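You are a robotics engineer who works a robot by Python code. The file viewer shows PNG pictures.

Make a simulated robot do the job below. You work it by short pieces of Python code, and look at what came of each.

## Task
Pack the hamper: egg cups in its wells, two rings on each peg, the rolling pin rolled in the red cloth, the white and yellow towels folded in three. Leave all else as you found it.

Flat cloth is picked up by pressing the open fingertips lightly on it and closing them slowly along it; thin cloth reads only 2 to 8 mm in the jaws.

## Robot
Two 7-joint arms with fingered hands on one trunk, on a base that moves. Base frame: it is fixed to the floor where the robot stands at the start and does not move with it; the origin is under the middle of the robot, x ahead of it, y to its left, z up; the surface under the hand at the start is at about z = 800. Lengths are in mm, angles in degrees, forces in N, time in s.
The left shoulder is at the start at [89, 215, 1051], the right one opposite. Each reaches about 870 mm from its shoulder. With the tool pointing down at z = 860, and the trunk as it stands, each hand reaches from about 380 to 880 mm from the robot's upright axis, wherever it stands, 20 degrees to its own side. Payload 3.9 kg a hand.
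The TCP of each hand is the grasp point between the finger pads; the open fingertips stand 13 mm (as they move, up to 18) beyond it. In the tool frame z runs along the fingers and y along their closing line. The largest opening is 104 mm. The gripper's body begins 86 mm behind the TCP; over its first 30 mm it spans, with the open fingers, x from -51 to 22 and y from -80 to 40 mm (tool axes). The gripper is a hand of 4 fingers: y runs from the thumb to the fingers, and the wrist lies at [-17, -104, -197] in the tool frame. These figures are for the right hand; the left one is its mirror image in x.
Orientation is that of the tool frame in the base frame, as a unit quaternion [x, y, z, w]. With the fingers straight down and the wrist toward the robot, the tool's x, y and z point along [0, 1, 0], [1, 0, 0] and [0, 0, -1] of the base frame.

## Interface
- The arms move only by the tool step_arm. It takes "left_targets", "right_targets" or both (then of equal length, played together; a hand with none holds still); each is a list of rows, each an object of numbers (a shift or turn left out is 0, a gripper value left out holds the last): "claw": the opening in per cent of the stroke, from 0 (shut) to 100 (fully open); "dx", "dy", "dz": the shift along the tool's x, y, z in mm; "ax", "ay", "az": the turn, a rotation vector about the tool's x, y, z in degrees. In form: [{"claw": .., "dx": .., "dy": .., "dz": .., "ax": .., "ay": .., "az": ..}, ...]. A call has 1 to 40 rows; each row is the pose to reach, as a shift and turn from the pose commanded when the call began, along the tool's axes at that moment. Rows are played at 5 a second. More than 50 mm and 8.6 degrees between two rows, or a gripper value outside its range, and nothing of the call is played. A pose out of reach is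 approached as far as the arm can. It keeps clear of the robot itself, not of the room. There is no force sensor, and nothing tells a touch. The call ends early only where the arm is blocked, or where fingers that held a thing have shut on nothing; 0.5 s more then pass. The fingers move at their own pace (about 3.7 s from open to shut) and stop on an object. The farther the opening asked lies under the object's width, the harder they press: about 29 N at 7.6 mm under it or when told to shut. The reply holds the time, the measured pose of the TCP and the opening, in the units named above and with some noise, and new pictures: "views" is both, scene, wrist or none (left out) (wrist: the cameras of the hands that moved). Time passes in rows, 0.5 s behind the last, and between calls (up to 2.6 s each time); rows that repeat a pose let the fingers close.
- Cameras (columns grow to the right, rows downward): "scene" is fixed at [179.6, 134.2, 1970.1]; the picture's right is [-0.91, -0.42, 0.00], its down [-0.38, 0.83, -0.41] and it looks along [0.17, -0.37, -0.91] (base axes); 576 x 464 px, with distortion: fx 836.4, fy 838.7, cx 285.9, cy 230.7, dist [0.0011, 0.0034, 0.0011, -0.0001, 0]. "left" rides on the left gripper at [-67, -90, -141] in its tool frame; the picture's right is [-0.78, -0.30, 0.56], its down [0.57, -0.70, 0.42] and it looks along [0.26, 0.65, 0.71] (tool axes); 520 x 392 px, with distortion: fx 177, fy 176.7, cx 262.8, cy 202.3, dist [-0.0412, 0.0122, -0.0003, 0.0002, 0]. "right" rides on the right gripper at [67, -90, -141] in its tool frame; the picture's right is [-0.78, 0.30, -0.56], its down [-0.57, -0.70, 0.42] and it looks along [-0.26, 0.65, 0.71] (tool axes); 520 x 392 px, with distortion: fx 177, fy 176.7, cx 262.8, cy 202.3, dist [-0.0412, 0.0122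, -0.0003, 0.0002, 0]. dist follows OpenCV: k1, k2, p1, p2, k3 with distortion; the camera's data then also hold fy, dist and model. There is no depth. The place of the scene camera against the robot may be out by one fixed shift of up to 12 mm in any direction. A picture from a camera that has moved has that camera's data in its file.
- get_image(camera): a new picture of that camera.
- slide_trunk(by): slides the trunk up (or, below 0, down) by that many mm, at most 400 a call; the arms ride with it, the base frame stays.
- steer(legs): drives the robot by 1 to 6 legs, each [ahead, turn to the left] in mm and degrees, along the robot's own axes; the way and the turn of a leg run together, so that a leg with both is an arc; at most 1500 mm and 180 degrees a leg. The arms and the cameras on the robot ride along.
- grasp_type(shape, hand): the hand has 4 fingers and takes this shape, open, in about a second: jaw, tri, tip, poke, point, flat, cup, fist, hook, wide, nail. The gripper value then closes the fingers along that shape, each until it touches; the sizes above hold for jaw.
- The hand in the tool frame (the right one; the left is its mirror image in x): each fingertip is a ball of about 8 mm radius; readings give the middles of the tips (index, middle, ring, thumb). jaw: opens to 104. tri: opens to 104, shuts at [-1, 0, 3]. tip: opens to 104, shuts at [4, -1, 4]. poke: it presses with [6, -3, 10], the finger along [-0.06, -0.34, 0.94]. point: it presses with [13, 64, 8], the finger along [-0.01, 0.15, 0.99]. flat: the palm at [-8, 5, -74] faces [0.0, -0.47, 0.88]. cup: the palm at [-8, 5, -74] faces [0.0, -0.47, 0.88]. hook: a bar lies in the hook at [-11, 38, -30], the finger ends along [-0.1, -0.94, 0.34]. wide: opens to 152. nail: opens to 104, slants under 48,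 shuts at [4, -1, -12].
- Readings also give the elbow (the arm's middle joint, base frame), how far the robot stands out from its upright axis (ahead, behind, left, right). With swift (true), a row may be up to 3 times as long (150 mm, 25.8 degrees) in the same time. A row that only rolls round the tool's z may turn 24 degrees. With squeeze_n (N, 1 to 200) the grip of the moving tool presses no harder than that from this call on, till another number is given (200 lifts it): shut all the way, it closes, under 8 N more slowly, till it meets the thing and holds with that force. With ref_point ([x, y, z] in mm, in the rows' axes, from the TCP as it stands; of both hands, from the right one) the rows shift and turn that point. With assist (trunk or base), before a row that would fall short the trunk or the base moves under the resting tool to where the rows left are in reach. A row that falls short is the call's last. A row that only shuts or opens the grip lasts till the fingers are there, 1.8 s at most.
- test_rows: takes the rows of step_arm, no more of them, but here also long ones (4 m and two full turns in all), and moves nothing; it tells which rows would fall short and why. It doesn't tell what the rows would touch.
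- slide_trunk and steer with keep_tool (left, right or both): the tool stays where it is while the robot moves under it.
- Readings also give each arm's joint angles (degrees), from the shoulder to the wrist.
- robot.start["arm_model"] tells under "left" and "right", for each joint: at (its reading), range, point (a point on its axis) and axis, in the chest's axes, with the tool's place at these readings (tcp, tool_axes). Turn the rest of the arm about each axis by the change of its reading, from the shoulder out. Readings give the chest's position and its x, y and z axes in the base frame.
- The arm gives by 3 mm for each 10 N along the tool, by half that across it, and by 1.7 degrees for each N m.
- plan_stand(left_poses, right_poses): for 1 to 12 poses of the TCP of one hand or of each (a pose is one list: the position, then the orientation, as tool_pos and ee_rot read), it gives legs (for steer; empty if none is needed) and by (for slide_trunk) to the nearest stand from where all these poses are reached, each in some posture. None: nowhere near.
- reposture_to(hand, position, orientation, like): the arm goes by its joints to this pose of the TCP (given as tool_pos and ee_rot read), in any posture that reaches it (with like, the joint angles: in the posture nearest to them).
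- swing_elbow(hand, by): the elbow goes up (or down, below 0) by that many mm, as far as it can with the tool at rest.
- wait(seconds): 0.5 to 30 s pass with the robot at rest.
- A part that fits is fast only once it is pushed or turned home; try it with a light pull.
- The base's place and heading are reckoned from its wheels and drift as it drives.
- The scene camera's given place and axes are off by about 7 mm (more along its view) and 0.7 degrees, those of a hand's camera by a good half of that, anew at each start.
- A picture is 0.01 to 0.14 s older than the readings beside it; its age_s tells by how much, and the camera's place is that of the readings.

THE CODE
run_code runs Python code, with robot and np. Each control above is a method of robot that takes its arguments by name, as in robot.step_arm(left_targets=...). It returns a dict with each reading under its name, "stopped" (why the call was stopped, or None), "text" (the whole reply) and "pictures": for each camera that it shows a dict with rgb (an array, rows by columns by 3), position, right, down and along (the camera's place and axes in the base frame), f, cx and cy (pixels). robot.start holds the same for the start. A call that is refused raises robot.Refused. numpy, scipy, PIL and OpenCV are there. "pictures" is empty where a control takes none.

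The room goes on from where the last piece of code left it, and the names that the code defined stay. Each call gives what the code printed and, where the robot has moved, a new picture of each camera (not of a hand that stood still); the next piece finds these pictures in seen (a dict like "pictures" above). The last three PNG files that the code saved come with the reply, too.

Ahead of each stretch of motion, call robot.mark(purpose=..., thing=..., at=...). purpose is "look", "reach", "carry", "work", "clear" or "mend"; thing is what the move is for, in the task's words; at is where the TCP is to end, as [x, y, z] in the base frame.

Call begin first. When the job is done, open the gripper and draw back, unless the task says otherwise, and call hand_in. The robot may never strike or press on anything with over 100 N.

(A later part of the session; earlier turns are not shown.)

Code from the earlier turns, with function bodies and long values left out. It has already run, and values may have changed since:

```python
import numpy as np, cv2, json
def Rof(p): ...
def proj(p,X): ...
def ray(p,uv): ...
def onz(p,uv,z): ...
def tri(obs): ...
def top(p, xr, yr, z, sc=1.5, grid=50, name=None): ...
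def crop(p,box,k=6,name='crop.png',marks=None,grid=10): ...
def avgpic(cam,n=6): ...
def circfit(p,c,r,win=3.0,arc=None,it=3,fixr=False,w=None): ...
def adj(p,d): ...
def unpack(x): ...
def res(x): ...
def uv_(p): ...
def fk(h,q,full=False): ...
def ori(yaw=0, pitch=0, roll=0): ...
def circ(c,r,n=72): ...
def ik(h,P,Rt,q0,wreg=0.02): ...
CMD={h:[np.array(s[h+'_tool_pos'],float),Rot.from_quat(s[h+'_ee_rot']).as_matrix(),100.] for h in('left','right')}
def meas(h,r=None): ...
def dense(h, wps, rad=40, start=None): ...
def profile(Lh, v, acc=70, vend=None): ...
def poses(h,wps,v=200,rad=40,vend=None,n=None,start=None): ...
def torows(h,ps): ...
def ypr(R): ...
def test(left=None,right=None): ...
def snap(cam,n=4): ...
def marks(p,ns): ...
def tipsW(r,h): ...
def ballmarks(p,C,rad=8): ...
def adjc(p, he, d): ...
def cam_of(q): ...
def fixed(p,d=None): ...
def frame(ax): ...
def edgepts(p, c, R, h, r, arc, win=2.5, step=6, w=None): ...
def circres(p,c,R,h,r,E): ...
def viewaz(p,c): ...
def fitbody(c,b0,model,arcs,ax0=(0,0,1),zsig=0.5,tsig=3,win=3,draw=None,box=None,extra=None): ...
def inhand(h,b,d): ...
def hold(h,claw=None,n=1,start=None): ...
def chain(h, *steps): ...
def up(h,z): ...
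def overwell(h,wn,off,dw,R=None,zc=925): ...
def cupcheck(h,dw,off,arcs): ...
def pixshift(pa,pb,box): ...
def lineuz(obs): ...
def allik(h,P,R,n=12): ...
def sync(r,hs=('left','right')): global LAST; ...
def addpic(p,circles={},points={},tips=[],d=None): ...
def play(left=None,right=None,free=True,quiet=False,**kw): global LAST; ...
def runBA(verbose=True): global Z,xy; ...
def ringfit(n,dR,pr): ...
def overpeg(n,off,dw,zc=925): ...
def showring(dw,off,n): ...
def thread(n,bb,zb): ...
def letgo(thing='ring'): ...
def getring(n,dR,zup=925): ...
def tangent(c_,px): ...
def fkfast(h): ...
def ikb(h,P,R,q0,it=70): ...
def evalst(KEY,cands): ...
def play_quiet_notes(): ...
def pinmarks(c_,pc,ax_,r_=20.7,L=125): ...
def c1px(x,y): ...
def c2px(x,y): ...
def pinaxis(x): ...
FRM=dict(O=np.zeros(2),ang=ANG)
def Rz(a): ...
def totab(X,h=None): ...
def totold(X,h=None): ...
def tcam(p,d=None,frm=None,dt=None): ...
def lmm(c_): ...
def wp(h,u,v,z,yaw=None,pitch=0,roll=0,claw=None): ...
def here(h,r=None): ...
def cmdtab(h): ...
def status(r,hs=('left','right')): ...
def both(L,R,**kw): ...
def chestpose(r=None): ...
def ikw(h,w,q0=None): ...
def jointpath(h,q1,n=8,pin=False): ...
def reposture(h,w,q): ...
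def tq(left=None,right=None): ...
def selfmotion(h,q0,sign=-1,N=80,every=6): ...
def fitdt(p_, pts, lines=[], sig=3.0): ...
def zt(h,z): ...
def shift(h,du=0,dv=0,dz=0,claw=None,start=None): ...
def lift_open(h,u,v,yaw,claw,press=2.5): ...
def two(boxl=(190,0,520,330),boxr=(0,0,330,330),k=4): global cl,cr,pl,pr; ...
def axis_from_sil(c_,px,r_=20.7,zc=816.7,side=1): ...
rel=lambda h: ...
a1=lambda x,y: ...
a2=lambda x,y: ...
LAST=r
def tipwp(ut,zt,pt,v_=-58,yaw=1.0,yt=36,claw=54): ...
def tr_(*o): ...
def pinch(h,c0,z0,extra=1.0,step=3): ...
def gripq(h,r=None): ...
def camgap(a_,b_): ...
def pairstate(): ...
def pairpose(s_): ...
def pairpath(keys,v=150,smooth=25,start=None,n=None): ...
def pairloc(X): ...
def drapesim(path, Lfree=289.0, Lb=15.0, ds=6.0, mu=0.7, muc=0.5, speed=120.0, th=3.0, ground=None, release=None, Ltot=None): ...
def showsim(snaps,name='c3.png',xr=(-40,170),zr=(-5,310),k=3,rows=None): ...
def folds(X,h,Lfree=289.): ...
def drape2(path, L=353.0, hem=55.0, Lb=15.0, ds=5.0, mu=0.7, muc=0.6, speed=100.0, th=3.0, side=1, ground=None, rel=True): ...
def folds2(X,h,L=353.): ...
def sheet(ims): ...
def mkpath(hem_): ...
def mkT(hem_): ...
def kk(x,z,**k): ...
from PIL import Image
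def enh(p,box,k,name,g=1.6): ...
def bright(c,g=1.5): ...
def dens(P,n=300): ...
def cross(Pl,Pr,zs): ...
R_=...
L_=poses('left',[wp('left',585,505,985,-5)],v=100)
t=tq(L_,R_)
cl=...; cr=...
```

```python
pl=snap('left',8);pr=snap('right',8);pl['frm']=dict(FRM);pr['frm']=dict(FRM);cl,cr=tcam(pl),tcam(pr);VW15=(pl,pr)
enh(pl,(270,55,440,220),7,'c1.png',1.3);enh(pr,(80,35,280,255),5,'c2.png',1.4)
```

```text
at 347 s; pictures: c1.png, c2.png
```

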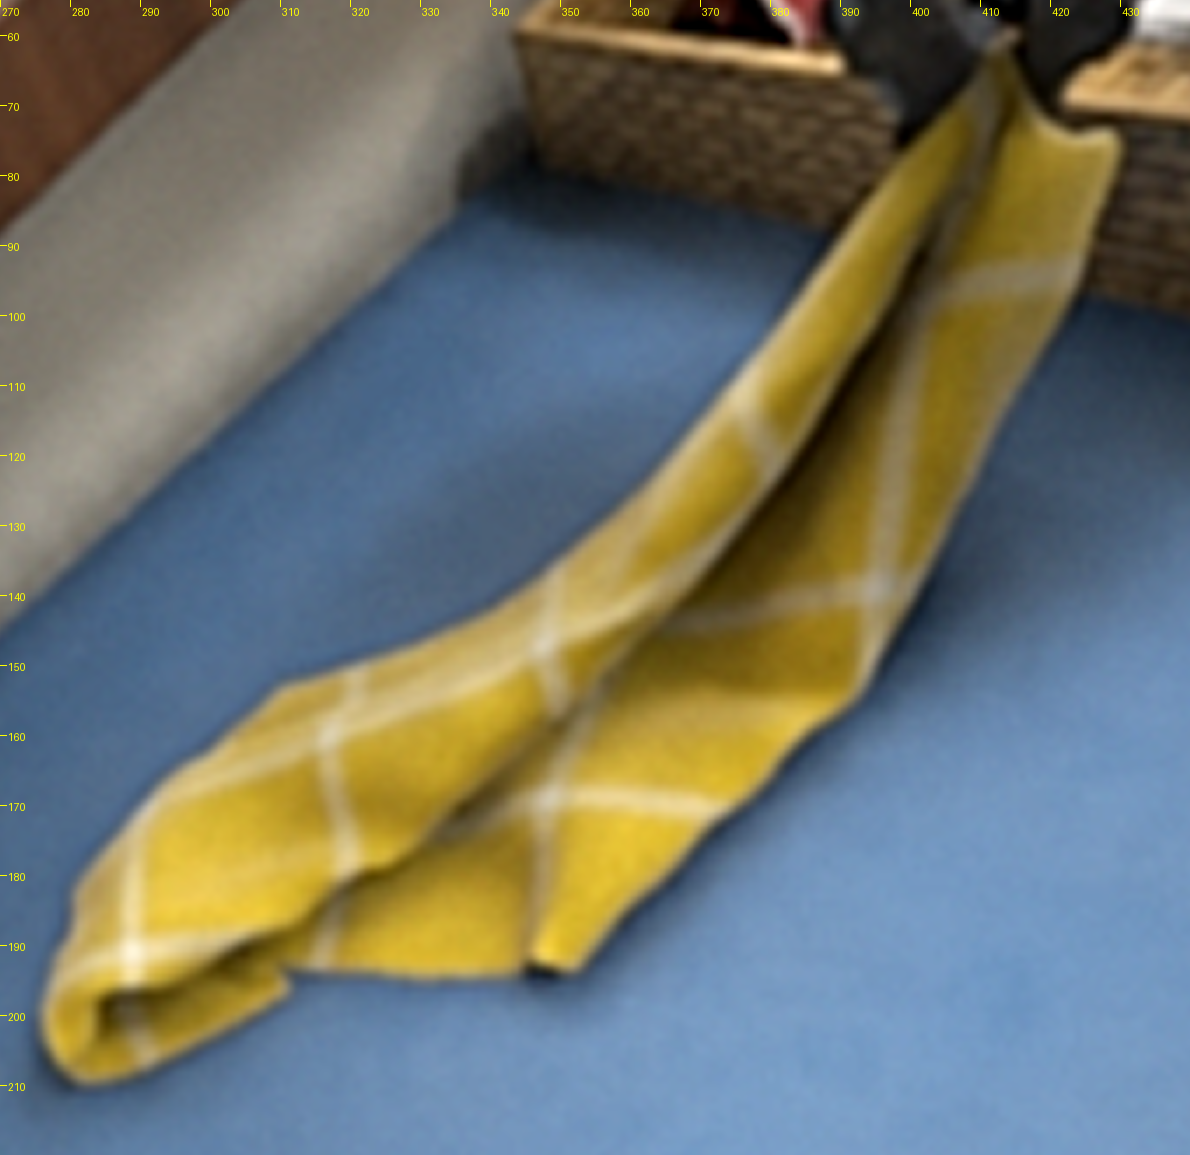

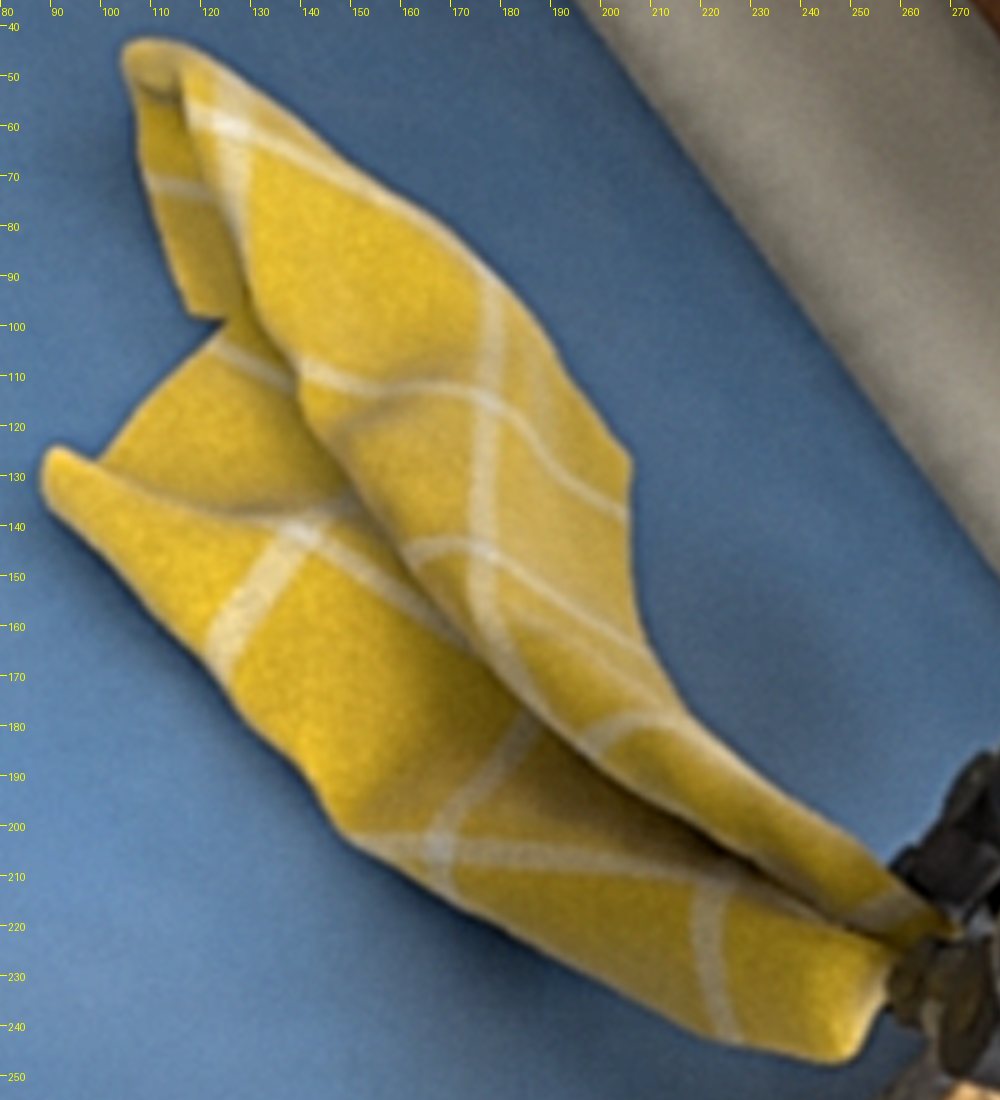

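```python
Y={}
for nm,a,b in [('G',(413,61),(268,221)),('T',(429,74),(249,247)),('C11',(403,97),(222,211)),('E1',(424,94),(226,243)),('C12',(395,139),(168,205)),('E2',(400,139),(171,215)),('F1',(392,153),(149,202)),('C23',(348,169),(140,141)),('E3',(374,170),(123,169)),('H',(353,193),(89,135)),('H2',(347,191),(91,125)),('H3',(345,194),(99,127)),('H4',(316,193),(122,103)),('V',(311,196),(118,98)),('Z1',(348,147),(176,144)),('Z2',(317,160),(178,114)),('Z3',(289,191),(126,60))]:
    print(nm,end=' ');Y[nm]=tr_((cl,a),(cr,b))
for a,b in [('G','T'),('T','E1'),('G','C11'),('C11','E1'),('C11','C12'),('C12','E2'),('C12','F1'),('C12','C23'),('C23','E3'),('C23','H3'),('H3','H4'),('Z1','Z2'),('Z2','Z3'),('G','C23'),('G','C12')]: print(a,b,np.linalg.norm(Y[a]-Y[b]).round(1))
```

```text
G [729.  178.5 890.7] [1.7 1.7]
T [710.  167.6 863.4] [1.4 1.4]
C11 [710.7 214.9 860. ] [1.3 1.3]
E1 [701.1 184.4 842.9] [0.7 0.7]
C12 [683.4 258.6 816.1] [1.2 1.2]
E2 [682.8 248.9 806.7] [1.1 1.1]
F1 [672.5 275.8 802. ] [1.5 1.5]
C23 [699.9 350.3 812.6] [0.5 0.5]
E3 [666.6 321.7 806.8] [0. 0.]
H [658.1 376.5 802.3] [0. 0.]
H2 [664.  382.8 810.7] [0.4 0.4]
H3 [670.6 387.5 799.3] [2. 2.]
H4 [714.8 426.3 797.4] [0.5 0.5]
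V [716.5 438.2 795.7] [0.9 0.9]
Z1 [727.9 322.6 831.8] [0.1 0.1]
Z2 [765.4 377.7 821.5] [0.7 0.7]
Z3 [740.4 467.4 829.7] [0.1 0.1]
G T 35.0
T E1 27.9
G C11 50.9
C11 E1 36.2
C11 C12 67.7
C12 E2 13.6
C12 F1 24.8
C12 C23 93.2
C23 E3 44.3
C23 H3 49.2
H3 H4 58.9
Z1 Z2 67.4
Z2 Z3 93.6
G C23 190.9
G C12 118.5
at 347 s; pictures: none, as the robot has not moved
```

```python
R_=poses('right',[wp('right',660,205,960,25),wp('right',575,280,1050,25)],v=150)
print(len(R_),ikw('right',R_[-1]),ikw('right',R_[len(R_)//2]),min(camgap(CMD['left'],x)[0] for x in R_))
t=tq(None,R_);print(t)
for w in [wp('right',600,290,1050,25),wp('right',620,280,1050,30),wp('right',745,170,880,50)]: print(ikw('right',w))
```

```text
11 (array([ 95.,  77., -68., 144.,  76., -87.,  95.]), np.float64(-3.0), array([ 580., -120., 1229.])) (array([ 60.,  87., -52., 144.,  60., -81.,  82.]), np.float64(-6.0), array([ 558., -189., 1158.])) 161.0
every row is in reach
(array([ 93.,  76., -69., 141.,  74., -86.,  91.]), np.float64(5.0), array([ 584., -114., 1224.]))
(array([ 87.,  79., -64., 140.,  74., -82.,  82.]), np.float64(7.0), array([ 580., -135., 1209.]))
(array([ 33.,  89., -43., 127.,  64., -47.,  35.]), np.float64(26.0), array([ 526., -227., 1122.]))
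at 347 s; pictures: scene
```

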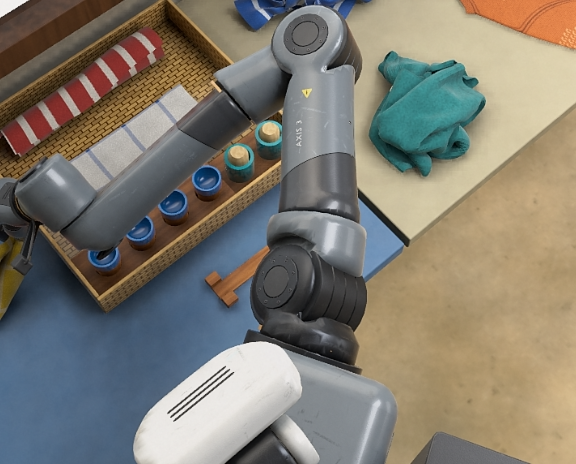

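```python
status(LAST);gripq('right')
R_=poses('right',[wp('right',688,212,960,25),wp('right',612,278,1052,25)],v=150)
print(len(R_),ikw('right',R_[-1]),ikw('right',R_[len(R_)//2]),min(camgap(CMD['left'],x)[0] for x in R_))
t=tq(None,R_);print(t)
if 'every row' in t:
    robot.mark(purpose='work',thing='yellow towel, lift on a slant to free the tucked corner',at=R_[-1][0].tolist())
    try: r=play(right=R_,free=False)
    except Exception as e: print('EXC',e)
    gripq('right')
    pl=snap('left',3);pr=snap('right',3);pl['frm']=dict(FRM);pr['frm']=dict(FRM);cl,cr=tcam(pl),tcam(pr);VW16=(pl,pr)
    enh(pl,(260,0,520,260),4,'c1.png',1.3);enh(pr,(80,130,290,340),5,'c2.png',1.4)
```

```text
left t 347.4 uvz [585.1 505.2 984.8] ypr [-4.9  0.1 -0.2] err [ 0.1  0.2 -0.2] rot 0.3 open 45.6 q [60, 70, -48, 123, 72, -66, 34] elbow [158, 657, 1113]
right t 347.4 uvz [719.5 172.2 880.4] ypr [24.2 -0.2  0.1] err [-0.5  0.2  0.4] rot 0.3 open 0.0 q [53, 93, -68, 136, 45, -59, 79] elbow [536, -215, 1154]
right tips [[7.1, 5.9, 4.1], [-11.2, 5.5, 2.7], [-29.6, 1.5, 0.1], [-1.8, 1.8, -0.9]] thumb gaps [11.  10.7]
10 (array([ 91.,  79., -67., 141.,  74., -86.,  88.]), np.float64(5.0), array([ 580., -129., 1219.])) (array([ 68.,  85., -58., 141.,  62., -80.,  81.]), np.float64(4.0), array([ 566., -175., 1168.])) 164.0
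every row is in reach
right t 349.8 uvz [ 611.7  277.9 1052.1] ypr [24.8 -0.2 -0.3] err [-0.3 -0.1  0.1] rot 0.4 open 0.0 q [82, 75, -58, 140, 72, -91, 87] elbow [590, -123, 1193]
right tips [[7.1, 5.9, 4.1], [-11.0, 5.9, 2.9], [-29.6, 1.5, 0.1], [-1.8, 1.8, -0.9]] thumb gaps [11.  10.8]
at 350 s; pictures: scene, right, c1.png, c2.png
```

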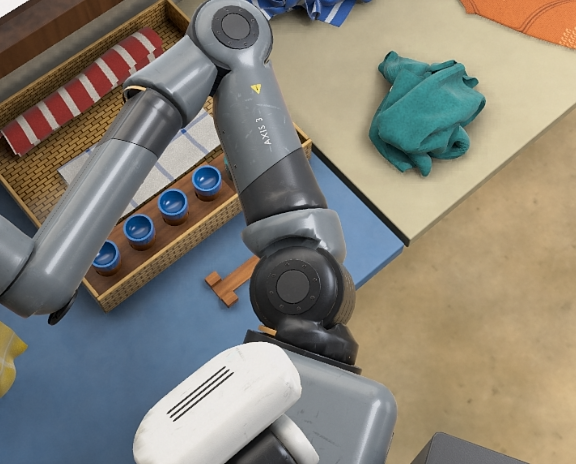

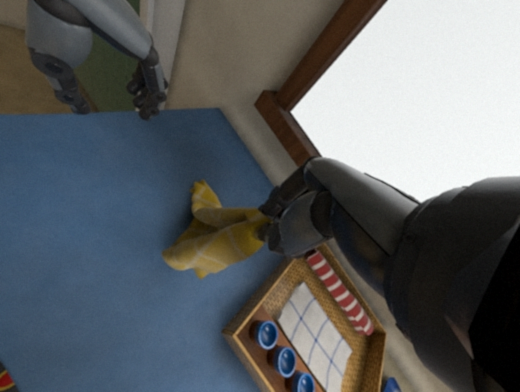

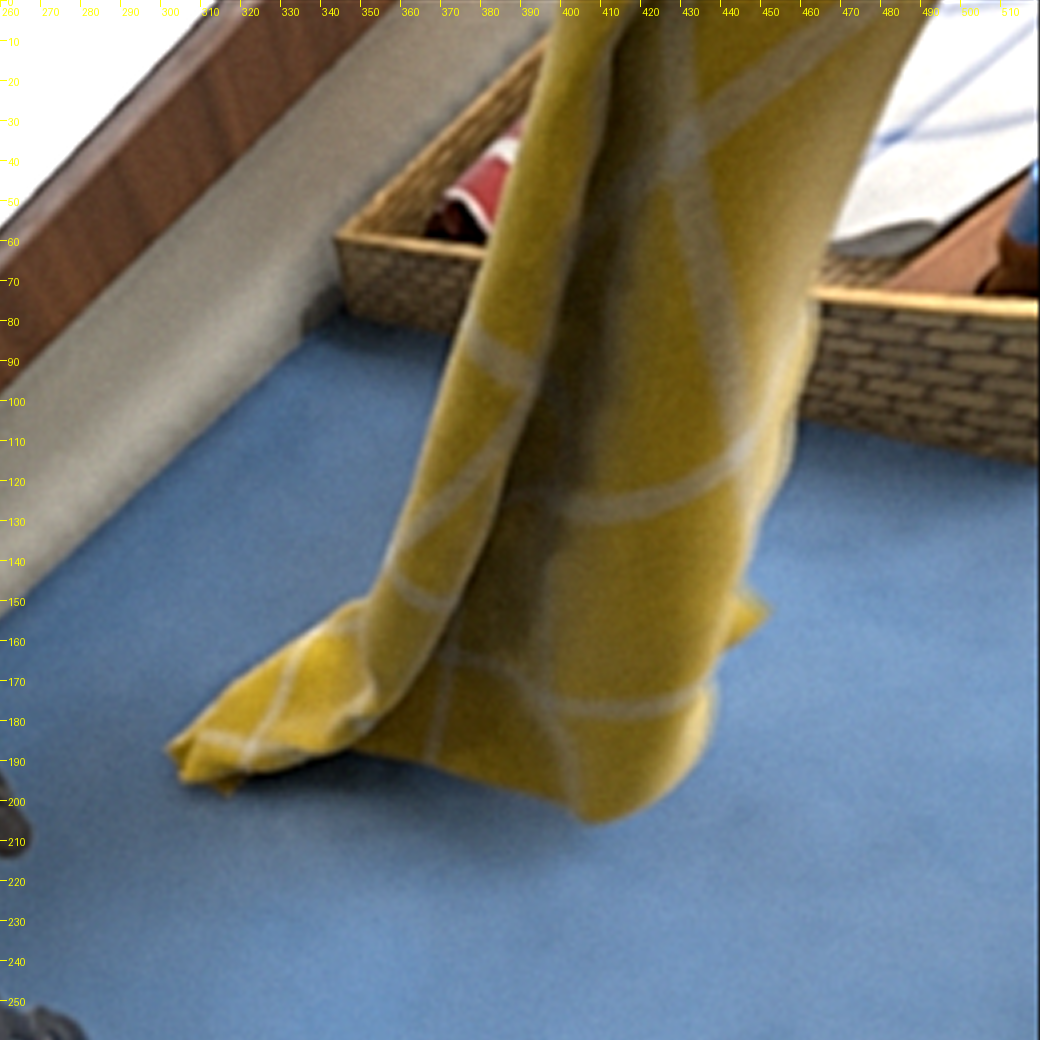

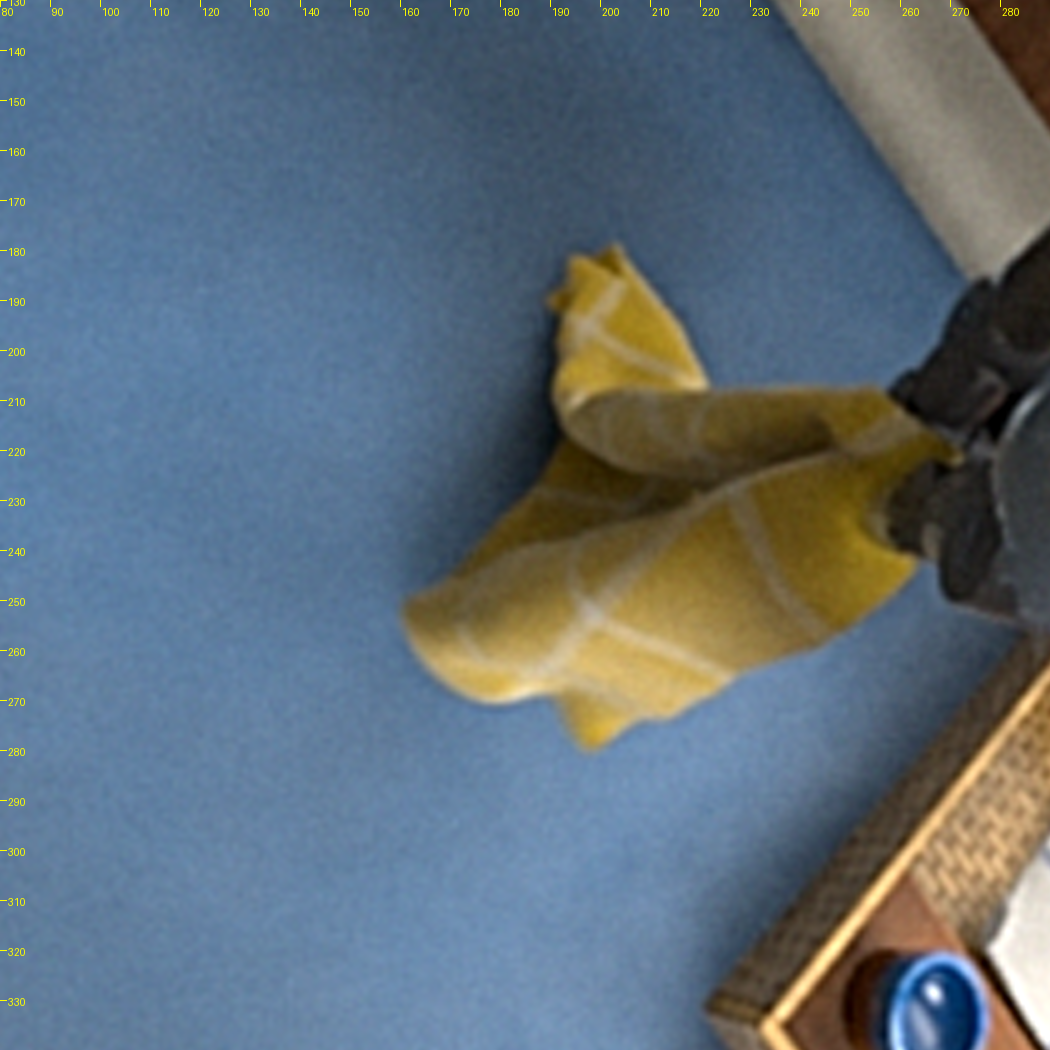

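```python
pl=snap('left',4);pr=snap('right',4);pl['frm']=dict(FRM);pr['frm']=dict(FRM);cl,cr=tcam(pl),tcam(pr);VW16=(pl,pr)
enh(pl,(290,0,510,220),5,'c1.png',1.5);enh(pr,(140,165,280,300),8,'c2.png',1.5)
sc=snap('scene',3);crop(sc,(0,280,120,420),7,'s.png')
```

```text
at 352 s; pictures: c1.png, c2.png, s.png
```

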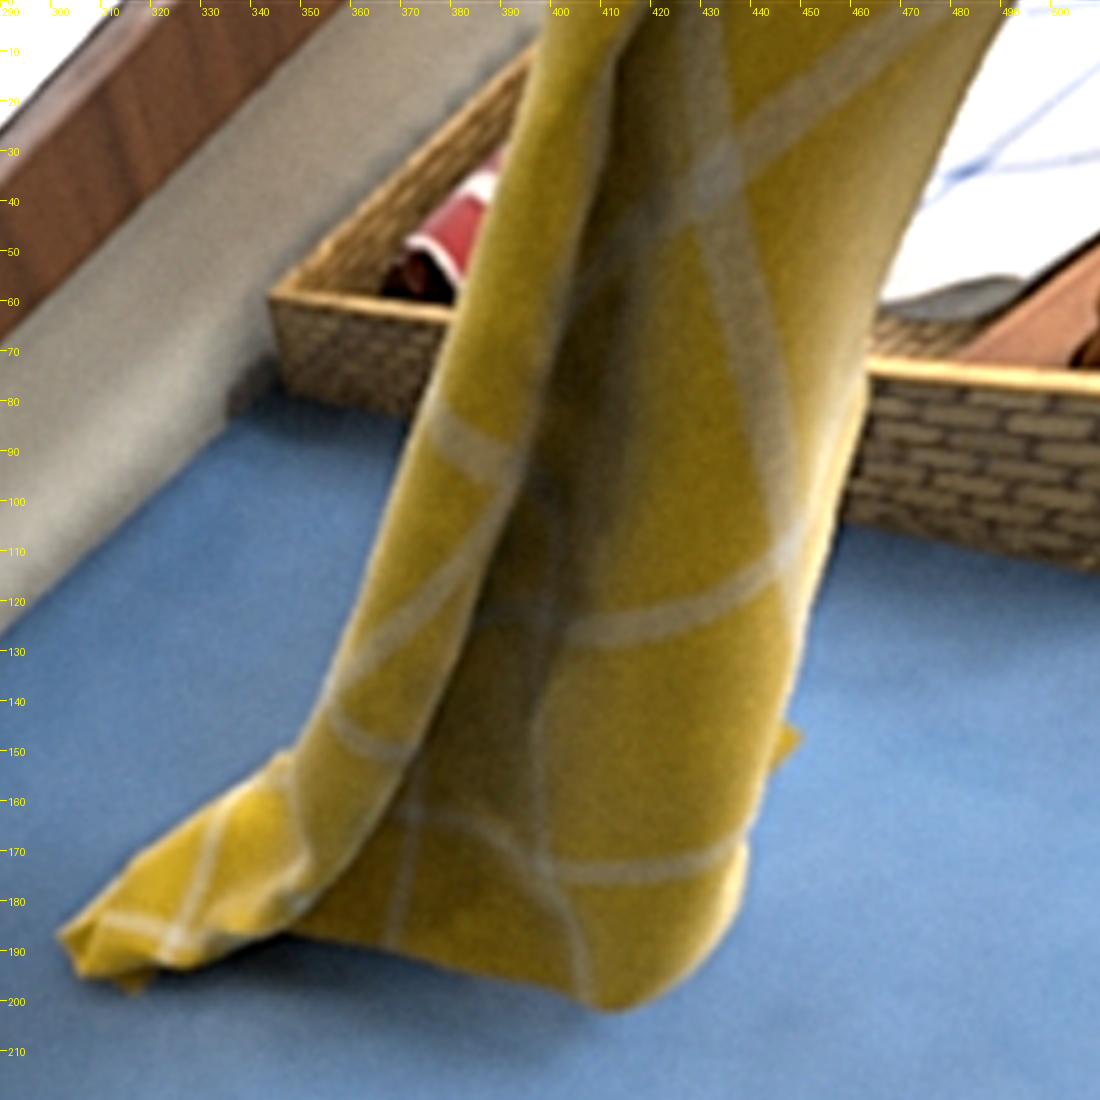

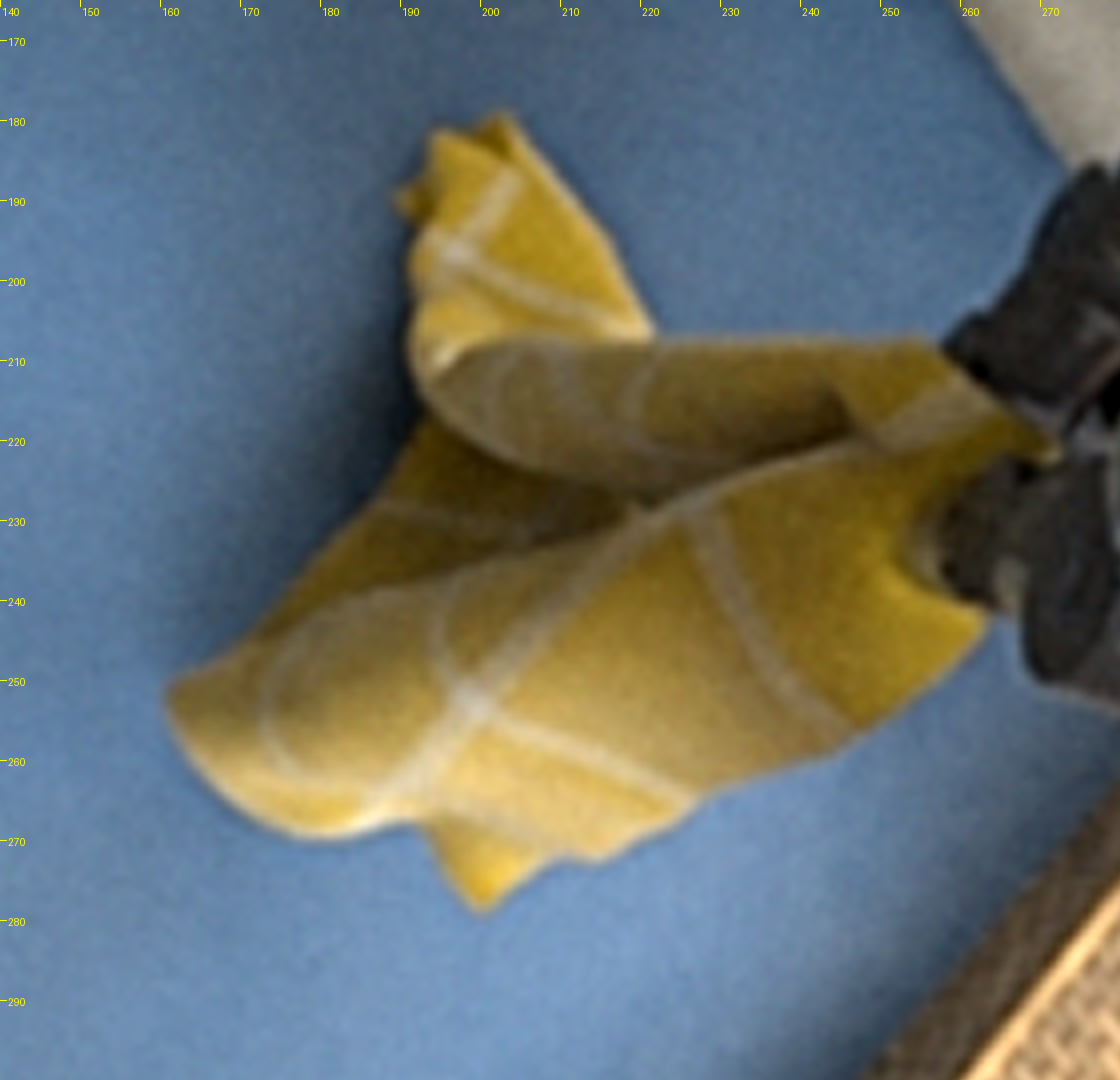

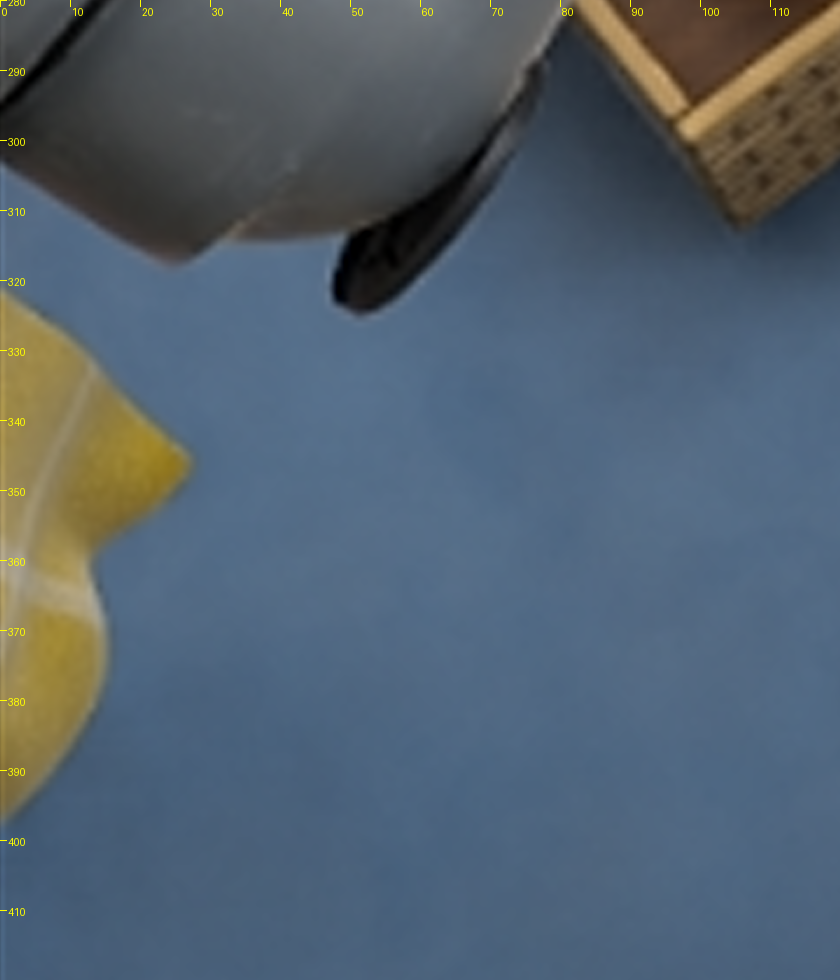

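```python
cs3=tcam(sc);Y={}
for nm,o in [('B',((cl,(450,147)),(cr,(200,279)),(cs3,(27.5,346)))),('B lr',((cl,(450,147)),(cr,(200,279)))),('B ls',((cl,(450,147)),(cs3,(27.5,346)))),
  ('C12',((cl,(447,111)),(cr,(198,253)))),('C11',((cl,(433,35)),(cr,(227,228)))),('C13',((cl,(438,168)),(cr,(191,264)))),('D1',((cl,(439,178)),(cs3,(14,367)))),('H3',((cl,(407,201)),(cr,(166,248)))),('Hm',((cl,(415,202)),(cr,(160.5,252)))),('H4',((cl,(369,189)),(cr,(187.5,228)))),('E3',((cr,(214,272)),(cs3,(13.5,332)))),('tail',((cl,(301.5,187)),(cr,(203,179)))),('Z3',((cl,(325,187)),(cr,(196,196)))),('Z1',((cl,(357,140)),(cr,(208,208))))]:
    print(nm,end=' ');Y[nm]=tr_(*o)
```

```text
B [597.8 255.3 845.3] [2.6 2.1 1.8]
B lr [596.7 257.8 850.4] [1.7 1.7]
B ls [599.2 253.9 843.8] [1.8 1.8]
C12 [584.8 298.  952. ] [1.4 1.4]
C11 [ 603.4  302.5 1018.3] [1.3 1.3]
C13 [592.4 287.7 845.9] [5.4 5.4]
D1 [586.9 286.3 825.5] [4.8 4.8]
H3 [583.  339.2 824. ] [0.7 0.7]
Hm [571.3 337.2 833.4] [0.6 0.6]
H4 [642.7 354.6 807.8] [0.5 0.5]
E3 [611.  255.4 879.8] [0.7 0.7]
tail [738.5 441.9 816.4] [0.9 0.9]
Z3 [694.3 407.5 822.9] [0. 0.]
Z1 [646.9 350.  927.9] [1.2 1.2]
at 352 s; pictures: none, as the robot has not moved
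```

```python
R_=poses('right',[wp('right',627,276,1000,26),wp('right',682,262,950,34),wp('right',745,226,906,47),wp('right',800,182,876,58)],v=125)
L0=poses('left',[wp('left',610,385,935,30)],v=150)
L_=hold('left',n=len(R_)-len(L0)+1)+L0
print(len(R_),len(L_),ikw('right',R_[-1]),ikw('right',R_[4]),ikw('left',L_[-1]),min(camgap(L_[i],R_[min(i,len(R_)-1)])[0] for i in range(len(L_))))
t=tq(L_,R_);print(t)
if 'every row' in t:
    robot.mark(purpose='work',thing='yellow towel, lay its second corner open on the table',at=R_[-1][0].tolist())
    try: r=play(left=L_,right=R_,free=False)
    except Exception as e: print('EXC',e)
    gripq('right')
    pl=snap('left',4);pr=snap('right',4);pl['frm']=dict(FRM);pr['frm']=dict(FRM);cl,cr=tcam(pl),tcam(pr);VW17=(pl,pr)
    Image.fromarray(np.hstack([np.array(top(bright(c,1.3),(560,860),(160,480),798,2.8,grid=20)) for c in (cl,cr)])).save('y.png')
```

```text
14 15 (array([ 40.,  80., -44., 112.,  76., -49.,  13.]), np.float64(48.0), array([ 552., -197., 1096.])) (array([ 67.,  78., -61., 138.,  57., -78.,  78.]), np.float64(9.0), array([ 583., -151., 1149.])) (array([ 82.,  50., -78., 124.,  51., -85.,  95.]), np.float64(30.0), array([ 276.,  613., 1140.])) 158.0
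every row is in reach
left t 355.1 uvz [609.8 385.6 934.4] ypr [29.8 -0.1 -0.1] err [-0.2  0.6 -0.6] rot 0.2 open 45.6 q [68, 44, -65, 123, 44, -94, 87] elbow [276, 607, 1072]
right t 355.1 uvz [799.7 181.6 876. ] ypr [57.8 -0.  -0.2] err [-0.3 -0.4  0. ] rot 0.2 open 0.0 q [61, 87, -70, 113, 81, -39, 17] elbow [556, -192, 1151]
right tips [[7.0, 5.6, 3.0], [-11.0, 5.9, 2.9], [-29.6, 1.5, 0.1], [-1.8, 1.8, -0.9]] thumb gaps [10.3 10.8]
at 355 s; pictures: scene, right, left, y.png
```

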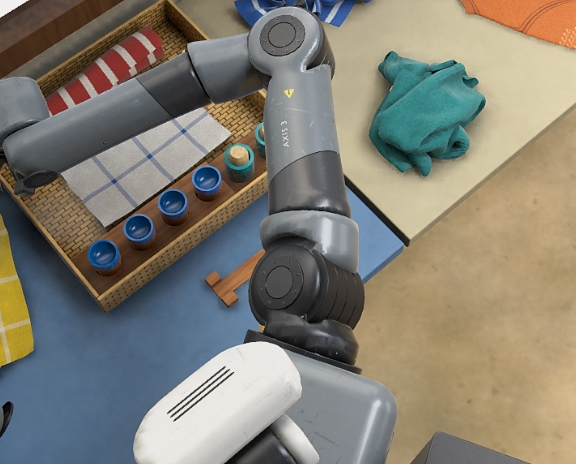

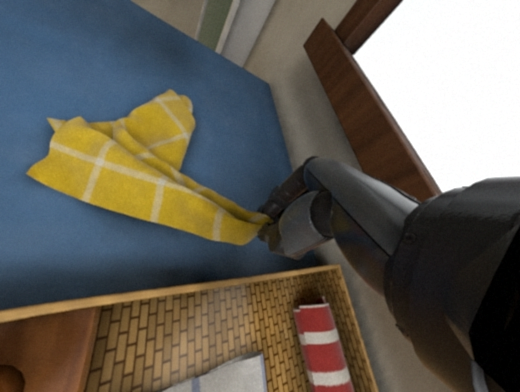

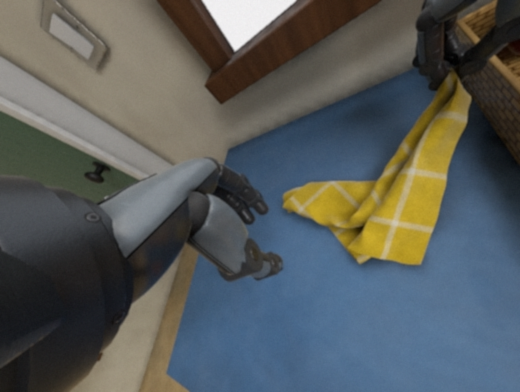

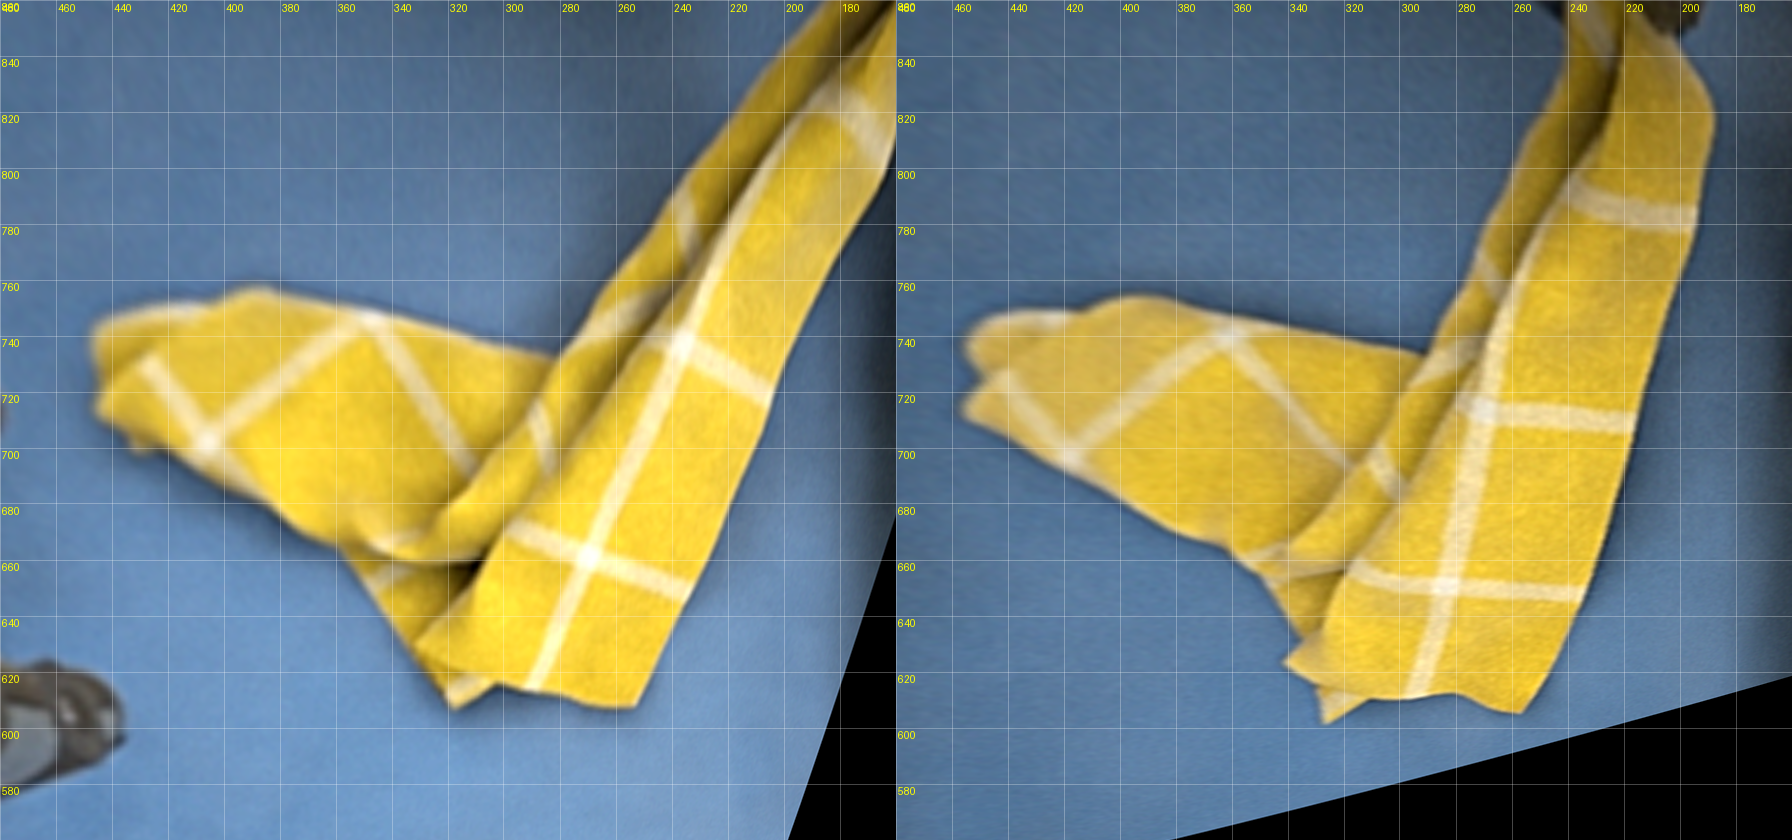

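```python
pl=snap('left',6);pr=snap('right',6);pl['frm']=dict(FRM);pr['frm']=dict(FRM);cl,cr=tcam(pl),tcam(pr);VW17=(pl,pr)
enh(pl,(320,150,460,280),8,'c1.png',1.05);enh(pr,(15,100,185,235),7,'c2.png',1.1)
sc=snap('scene',3);enh(sc,(0,200,120,400),5,'s.png',1.0)
```

```text
at 355 s; pictures: c1.png, c2.png, s.png
```

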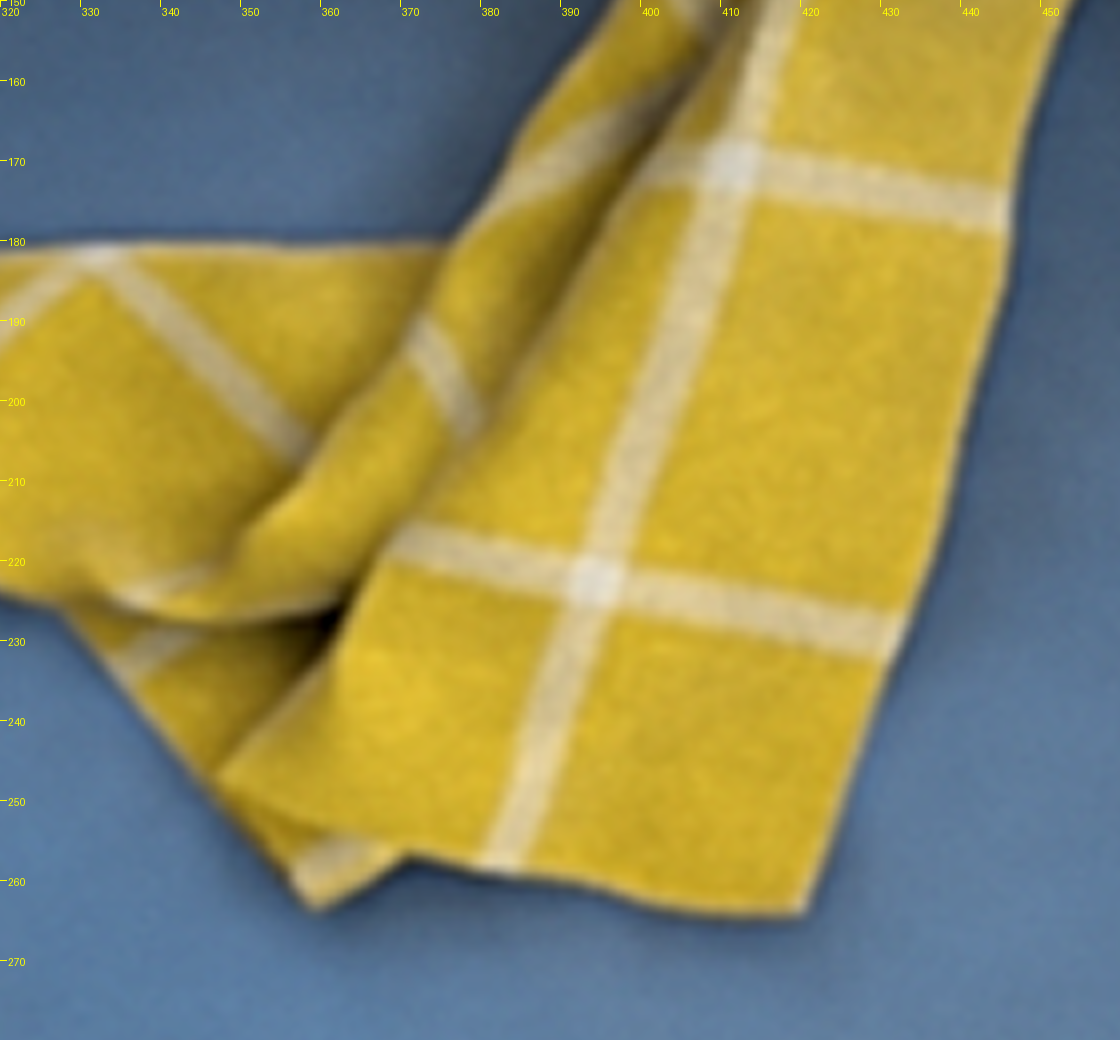

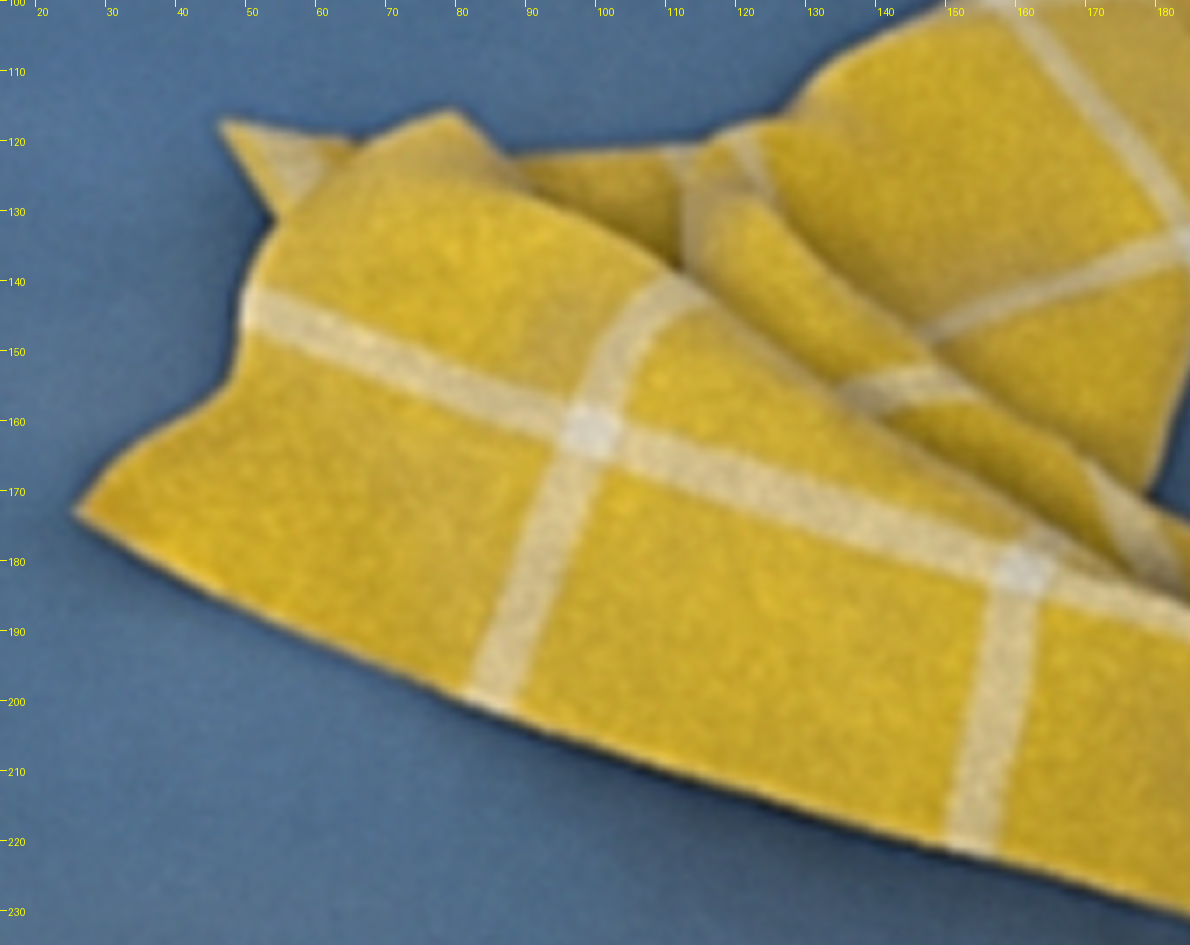

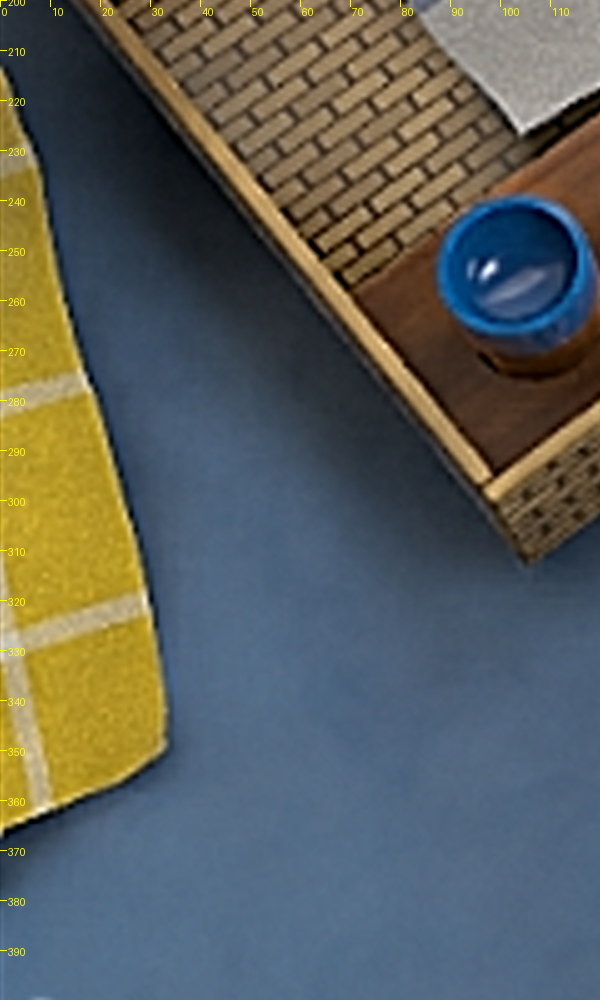

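```python
Y={}
for nm,a,b in [('B',(420.5,264),(25.5,173)),('D1',(382.5,259),(49.5,144)),('C13',(394,222.5),(99,161.5)),('E3',(432,230),(85,200.5)),('C12',(411.5,170.5),(161,181)),('E2',(446,177),(153.5,222)),('Pt',(347,247),(80,116)),('Z',(359.5,263.5),(46,117)),('L3',(370,217.5),(112,140.5))]:
    print(nm,end=' ');Y[nm]=tr_((cl,a),(cr,b))
for a,b in [('B','D1'),('B','E3'),('E3','C13'),('C13','C12'),('E3','E2'),('D1','C13'),('D1','Pt'),('Pt','Z')]: print(a,b,np.linalg.norm(Y[a]-Y[b]).round(1))
for yw in(-25,-15,0,20,45,60): print(yw,ikw('left',wp('left',650,262,808,yw)))
```

```text
B [607.3 253.9 803.7] [0.3 0.3]
D1 [612.7 290.3 802.8] [0.3 0.3]
C13 [654.6 271.  817.1] [0.1 0.1]
E3 [648.1 234.4 798.8] [0.3 0.3]
C12 [709.5 244.  842.4] [0.1 0.1]
E2 [708.1 209.7 815. ] [0.2 0.2]
Pt [627.4 330.1 809.9] [0.4 0.4]
Z [605.8 316.6 809.7] [0.6 0.6]
L3 [661.6 296.  823.9] [0.2 0.2]
B D1 36.8
B E3 45.4
E3 C13 41.4
C13 C12 66.3
E3 E2 66.9
D1 C13 48.2
D1 Pt 43.0
Pt Z 25.5
-25 (array([ 63.,  31., -76., 106.,  45., -55.,  40.]), np.float64(31.0), array([ 304.,  564., 1019.]))
-15 (array([ 63.,  30., -77., 107.,  38., -60.,  53.]), np.float64(30.0), array([ 307.,  559., 1017.]))
0 (array([ 64.,  27., -80., 106.,  32., -69.,  70.]), np.float64(27.0), array([ 317.,  548., 1016.]))
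20 (array([ 68.,  23., -83., 104.,  31., -82.,  92.]), np.float64(23.0), array([ 338.,  527., 1025.]))
45 (array([ 77.,  16., -88.,  98.,  42., -94., 118.]), np.float64(16.0), array([ 371.,  492., 1059.]))
60 (array([ 84.,  11., -91.,  92.,  54., -97., 132.]), np.float64(11.0), array([ 388.,  466., 1085.]))
at 355 s; pictures: none, as the robot has not moved
```

```python
def plane(c,a,b):
    d=ray(c,np.array([a,b],float));n=np.cross(d[0],d[1]);return n/np.linalg.norm(n)
n1=plane(cl,(359.5,263.5),(371,256.8));n2=plane(cr,(46,117),(54.5,131.5));d=np.cross(n1,n2);d/=np.linalg.norm(d);d*=np.sign(d[0]);print(d.round(2),[ (Y['Z']+k*d).round() for k in(20,40,60)])
print(onz(cr,np.array([(54.5,131.5)]),805).round(1),onz(cr,np.array([(54.5,131.5)]),798).round(1),onz(cl,np.array([(371,256.8)]),800).round(1))
cl_=tcam(VW17[0]);print(onz(cl_,np.array([(420.5,264),(382.5,259),(432,230)]),797).round(1))
L_=poses('left',[wp('left',640,290,880,-10,claw=43),wp('left',652,260,842,-22,claw=43)],v=150)
R_=poses('right',[wp('right',780,191,860,58)],v=60)
print(len(L_),len(R_),ikw('left',L_[-1]),camgap(L_[-1],R_[-1]),tq(L_,R_))
```

```text
[ 0.49 -0.86  0.13] [array([616., 299., 812.]), array([625., 282., 815.]), array([635., 265., 817.])]
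[[613.4 305.4 805. ]] [[610.7 310.9 798. ]] [[615.7 302.8 800. ]]
[[608.2 252.9 797. ]
 [613.6 290.3 797. ]
 [648.4 233.9 797. ]]
11 5 (array([ 68.,  33., -76., 108.,  47., -58.,  45.]), np.float64(33.0), array([ 313.,  567., 1045.])) (np.float64(162.0), array([542., 235., 985.]), array([ 679.,  150., 1003.])) every row is in reach
at 355 s; pictures: scene
```

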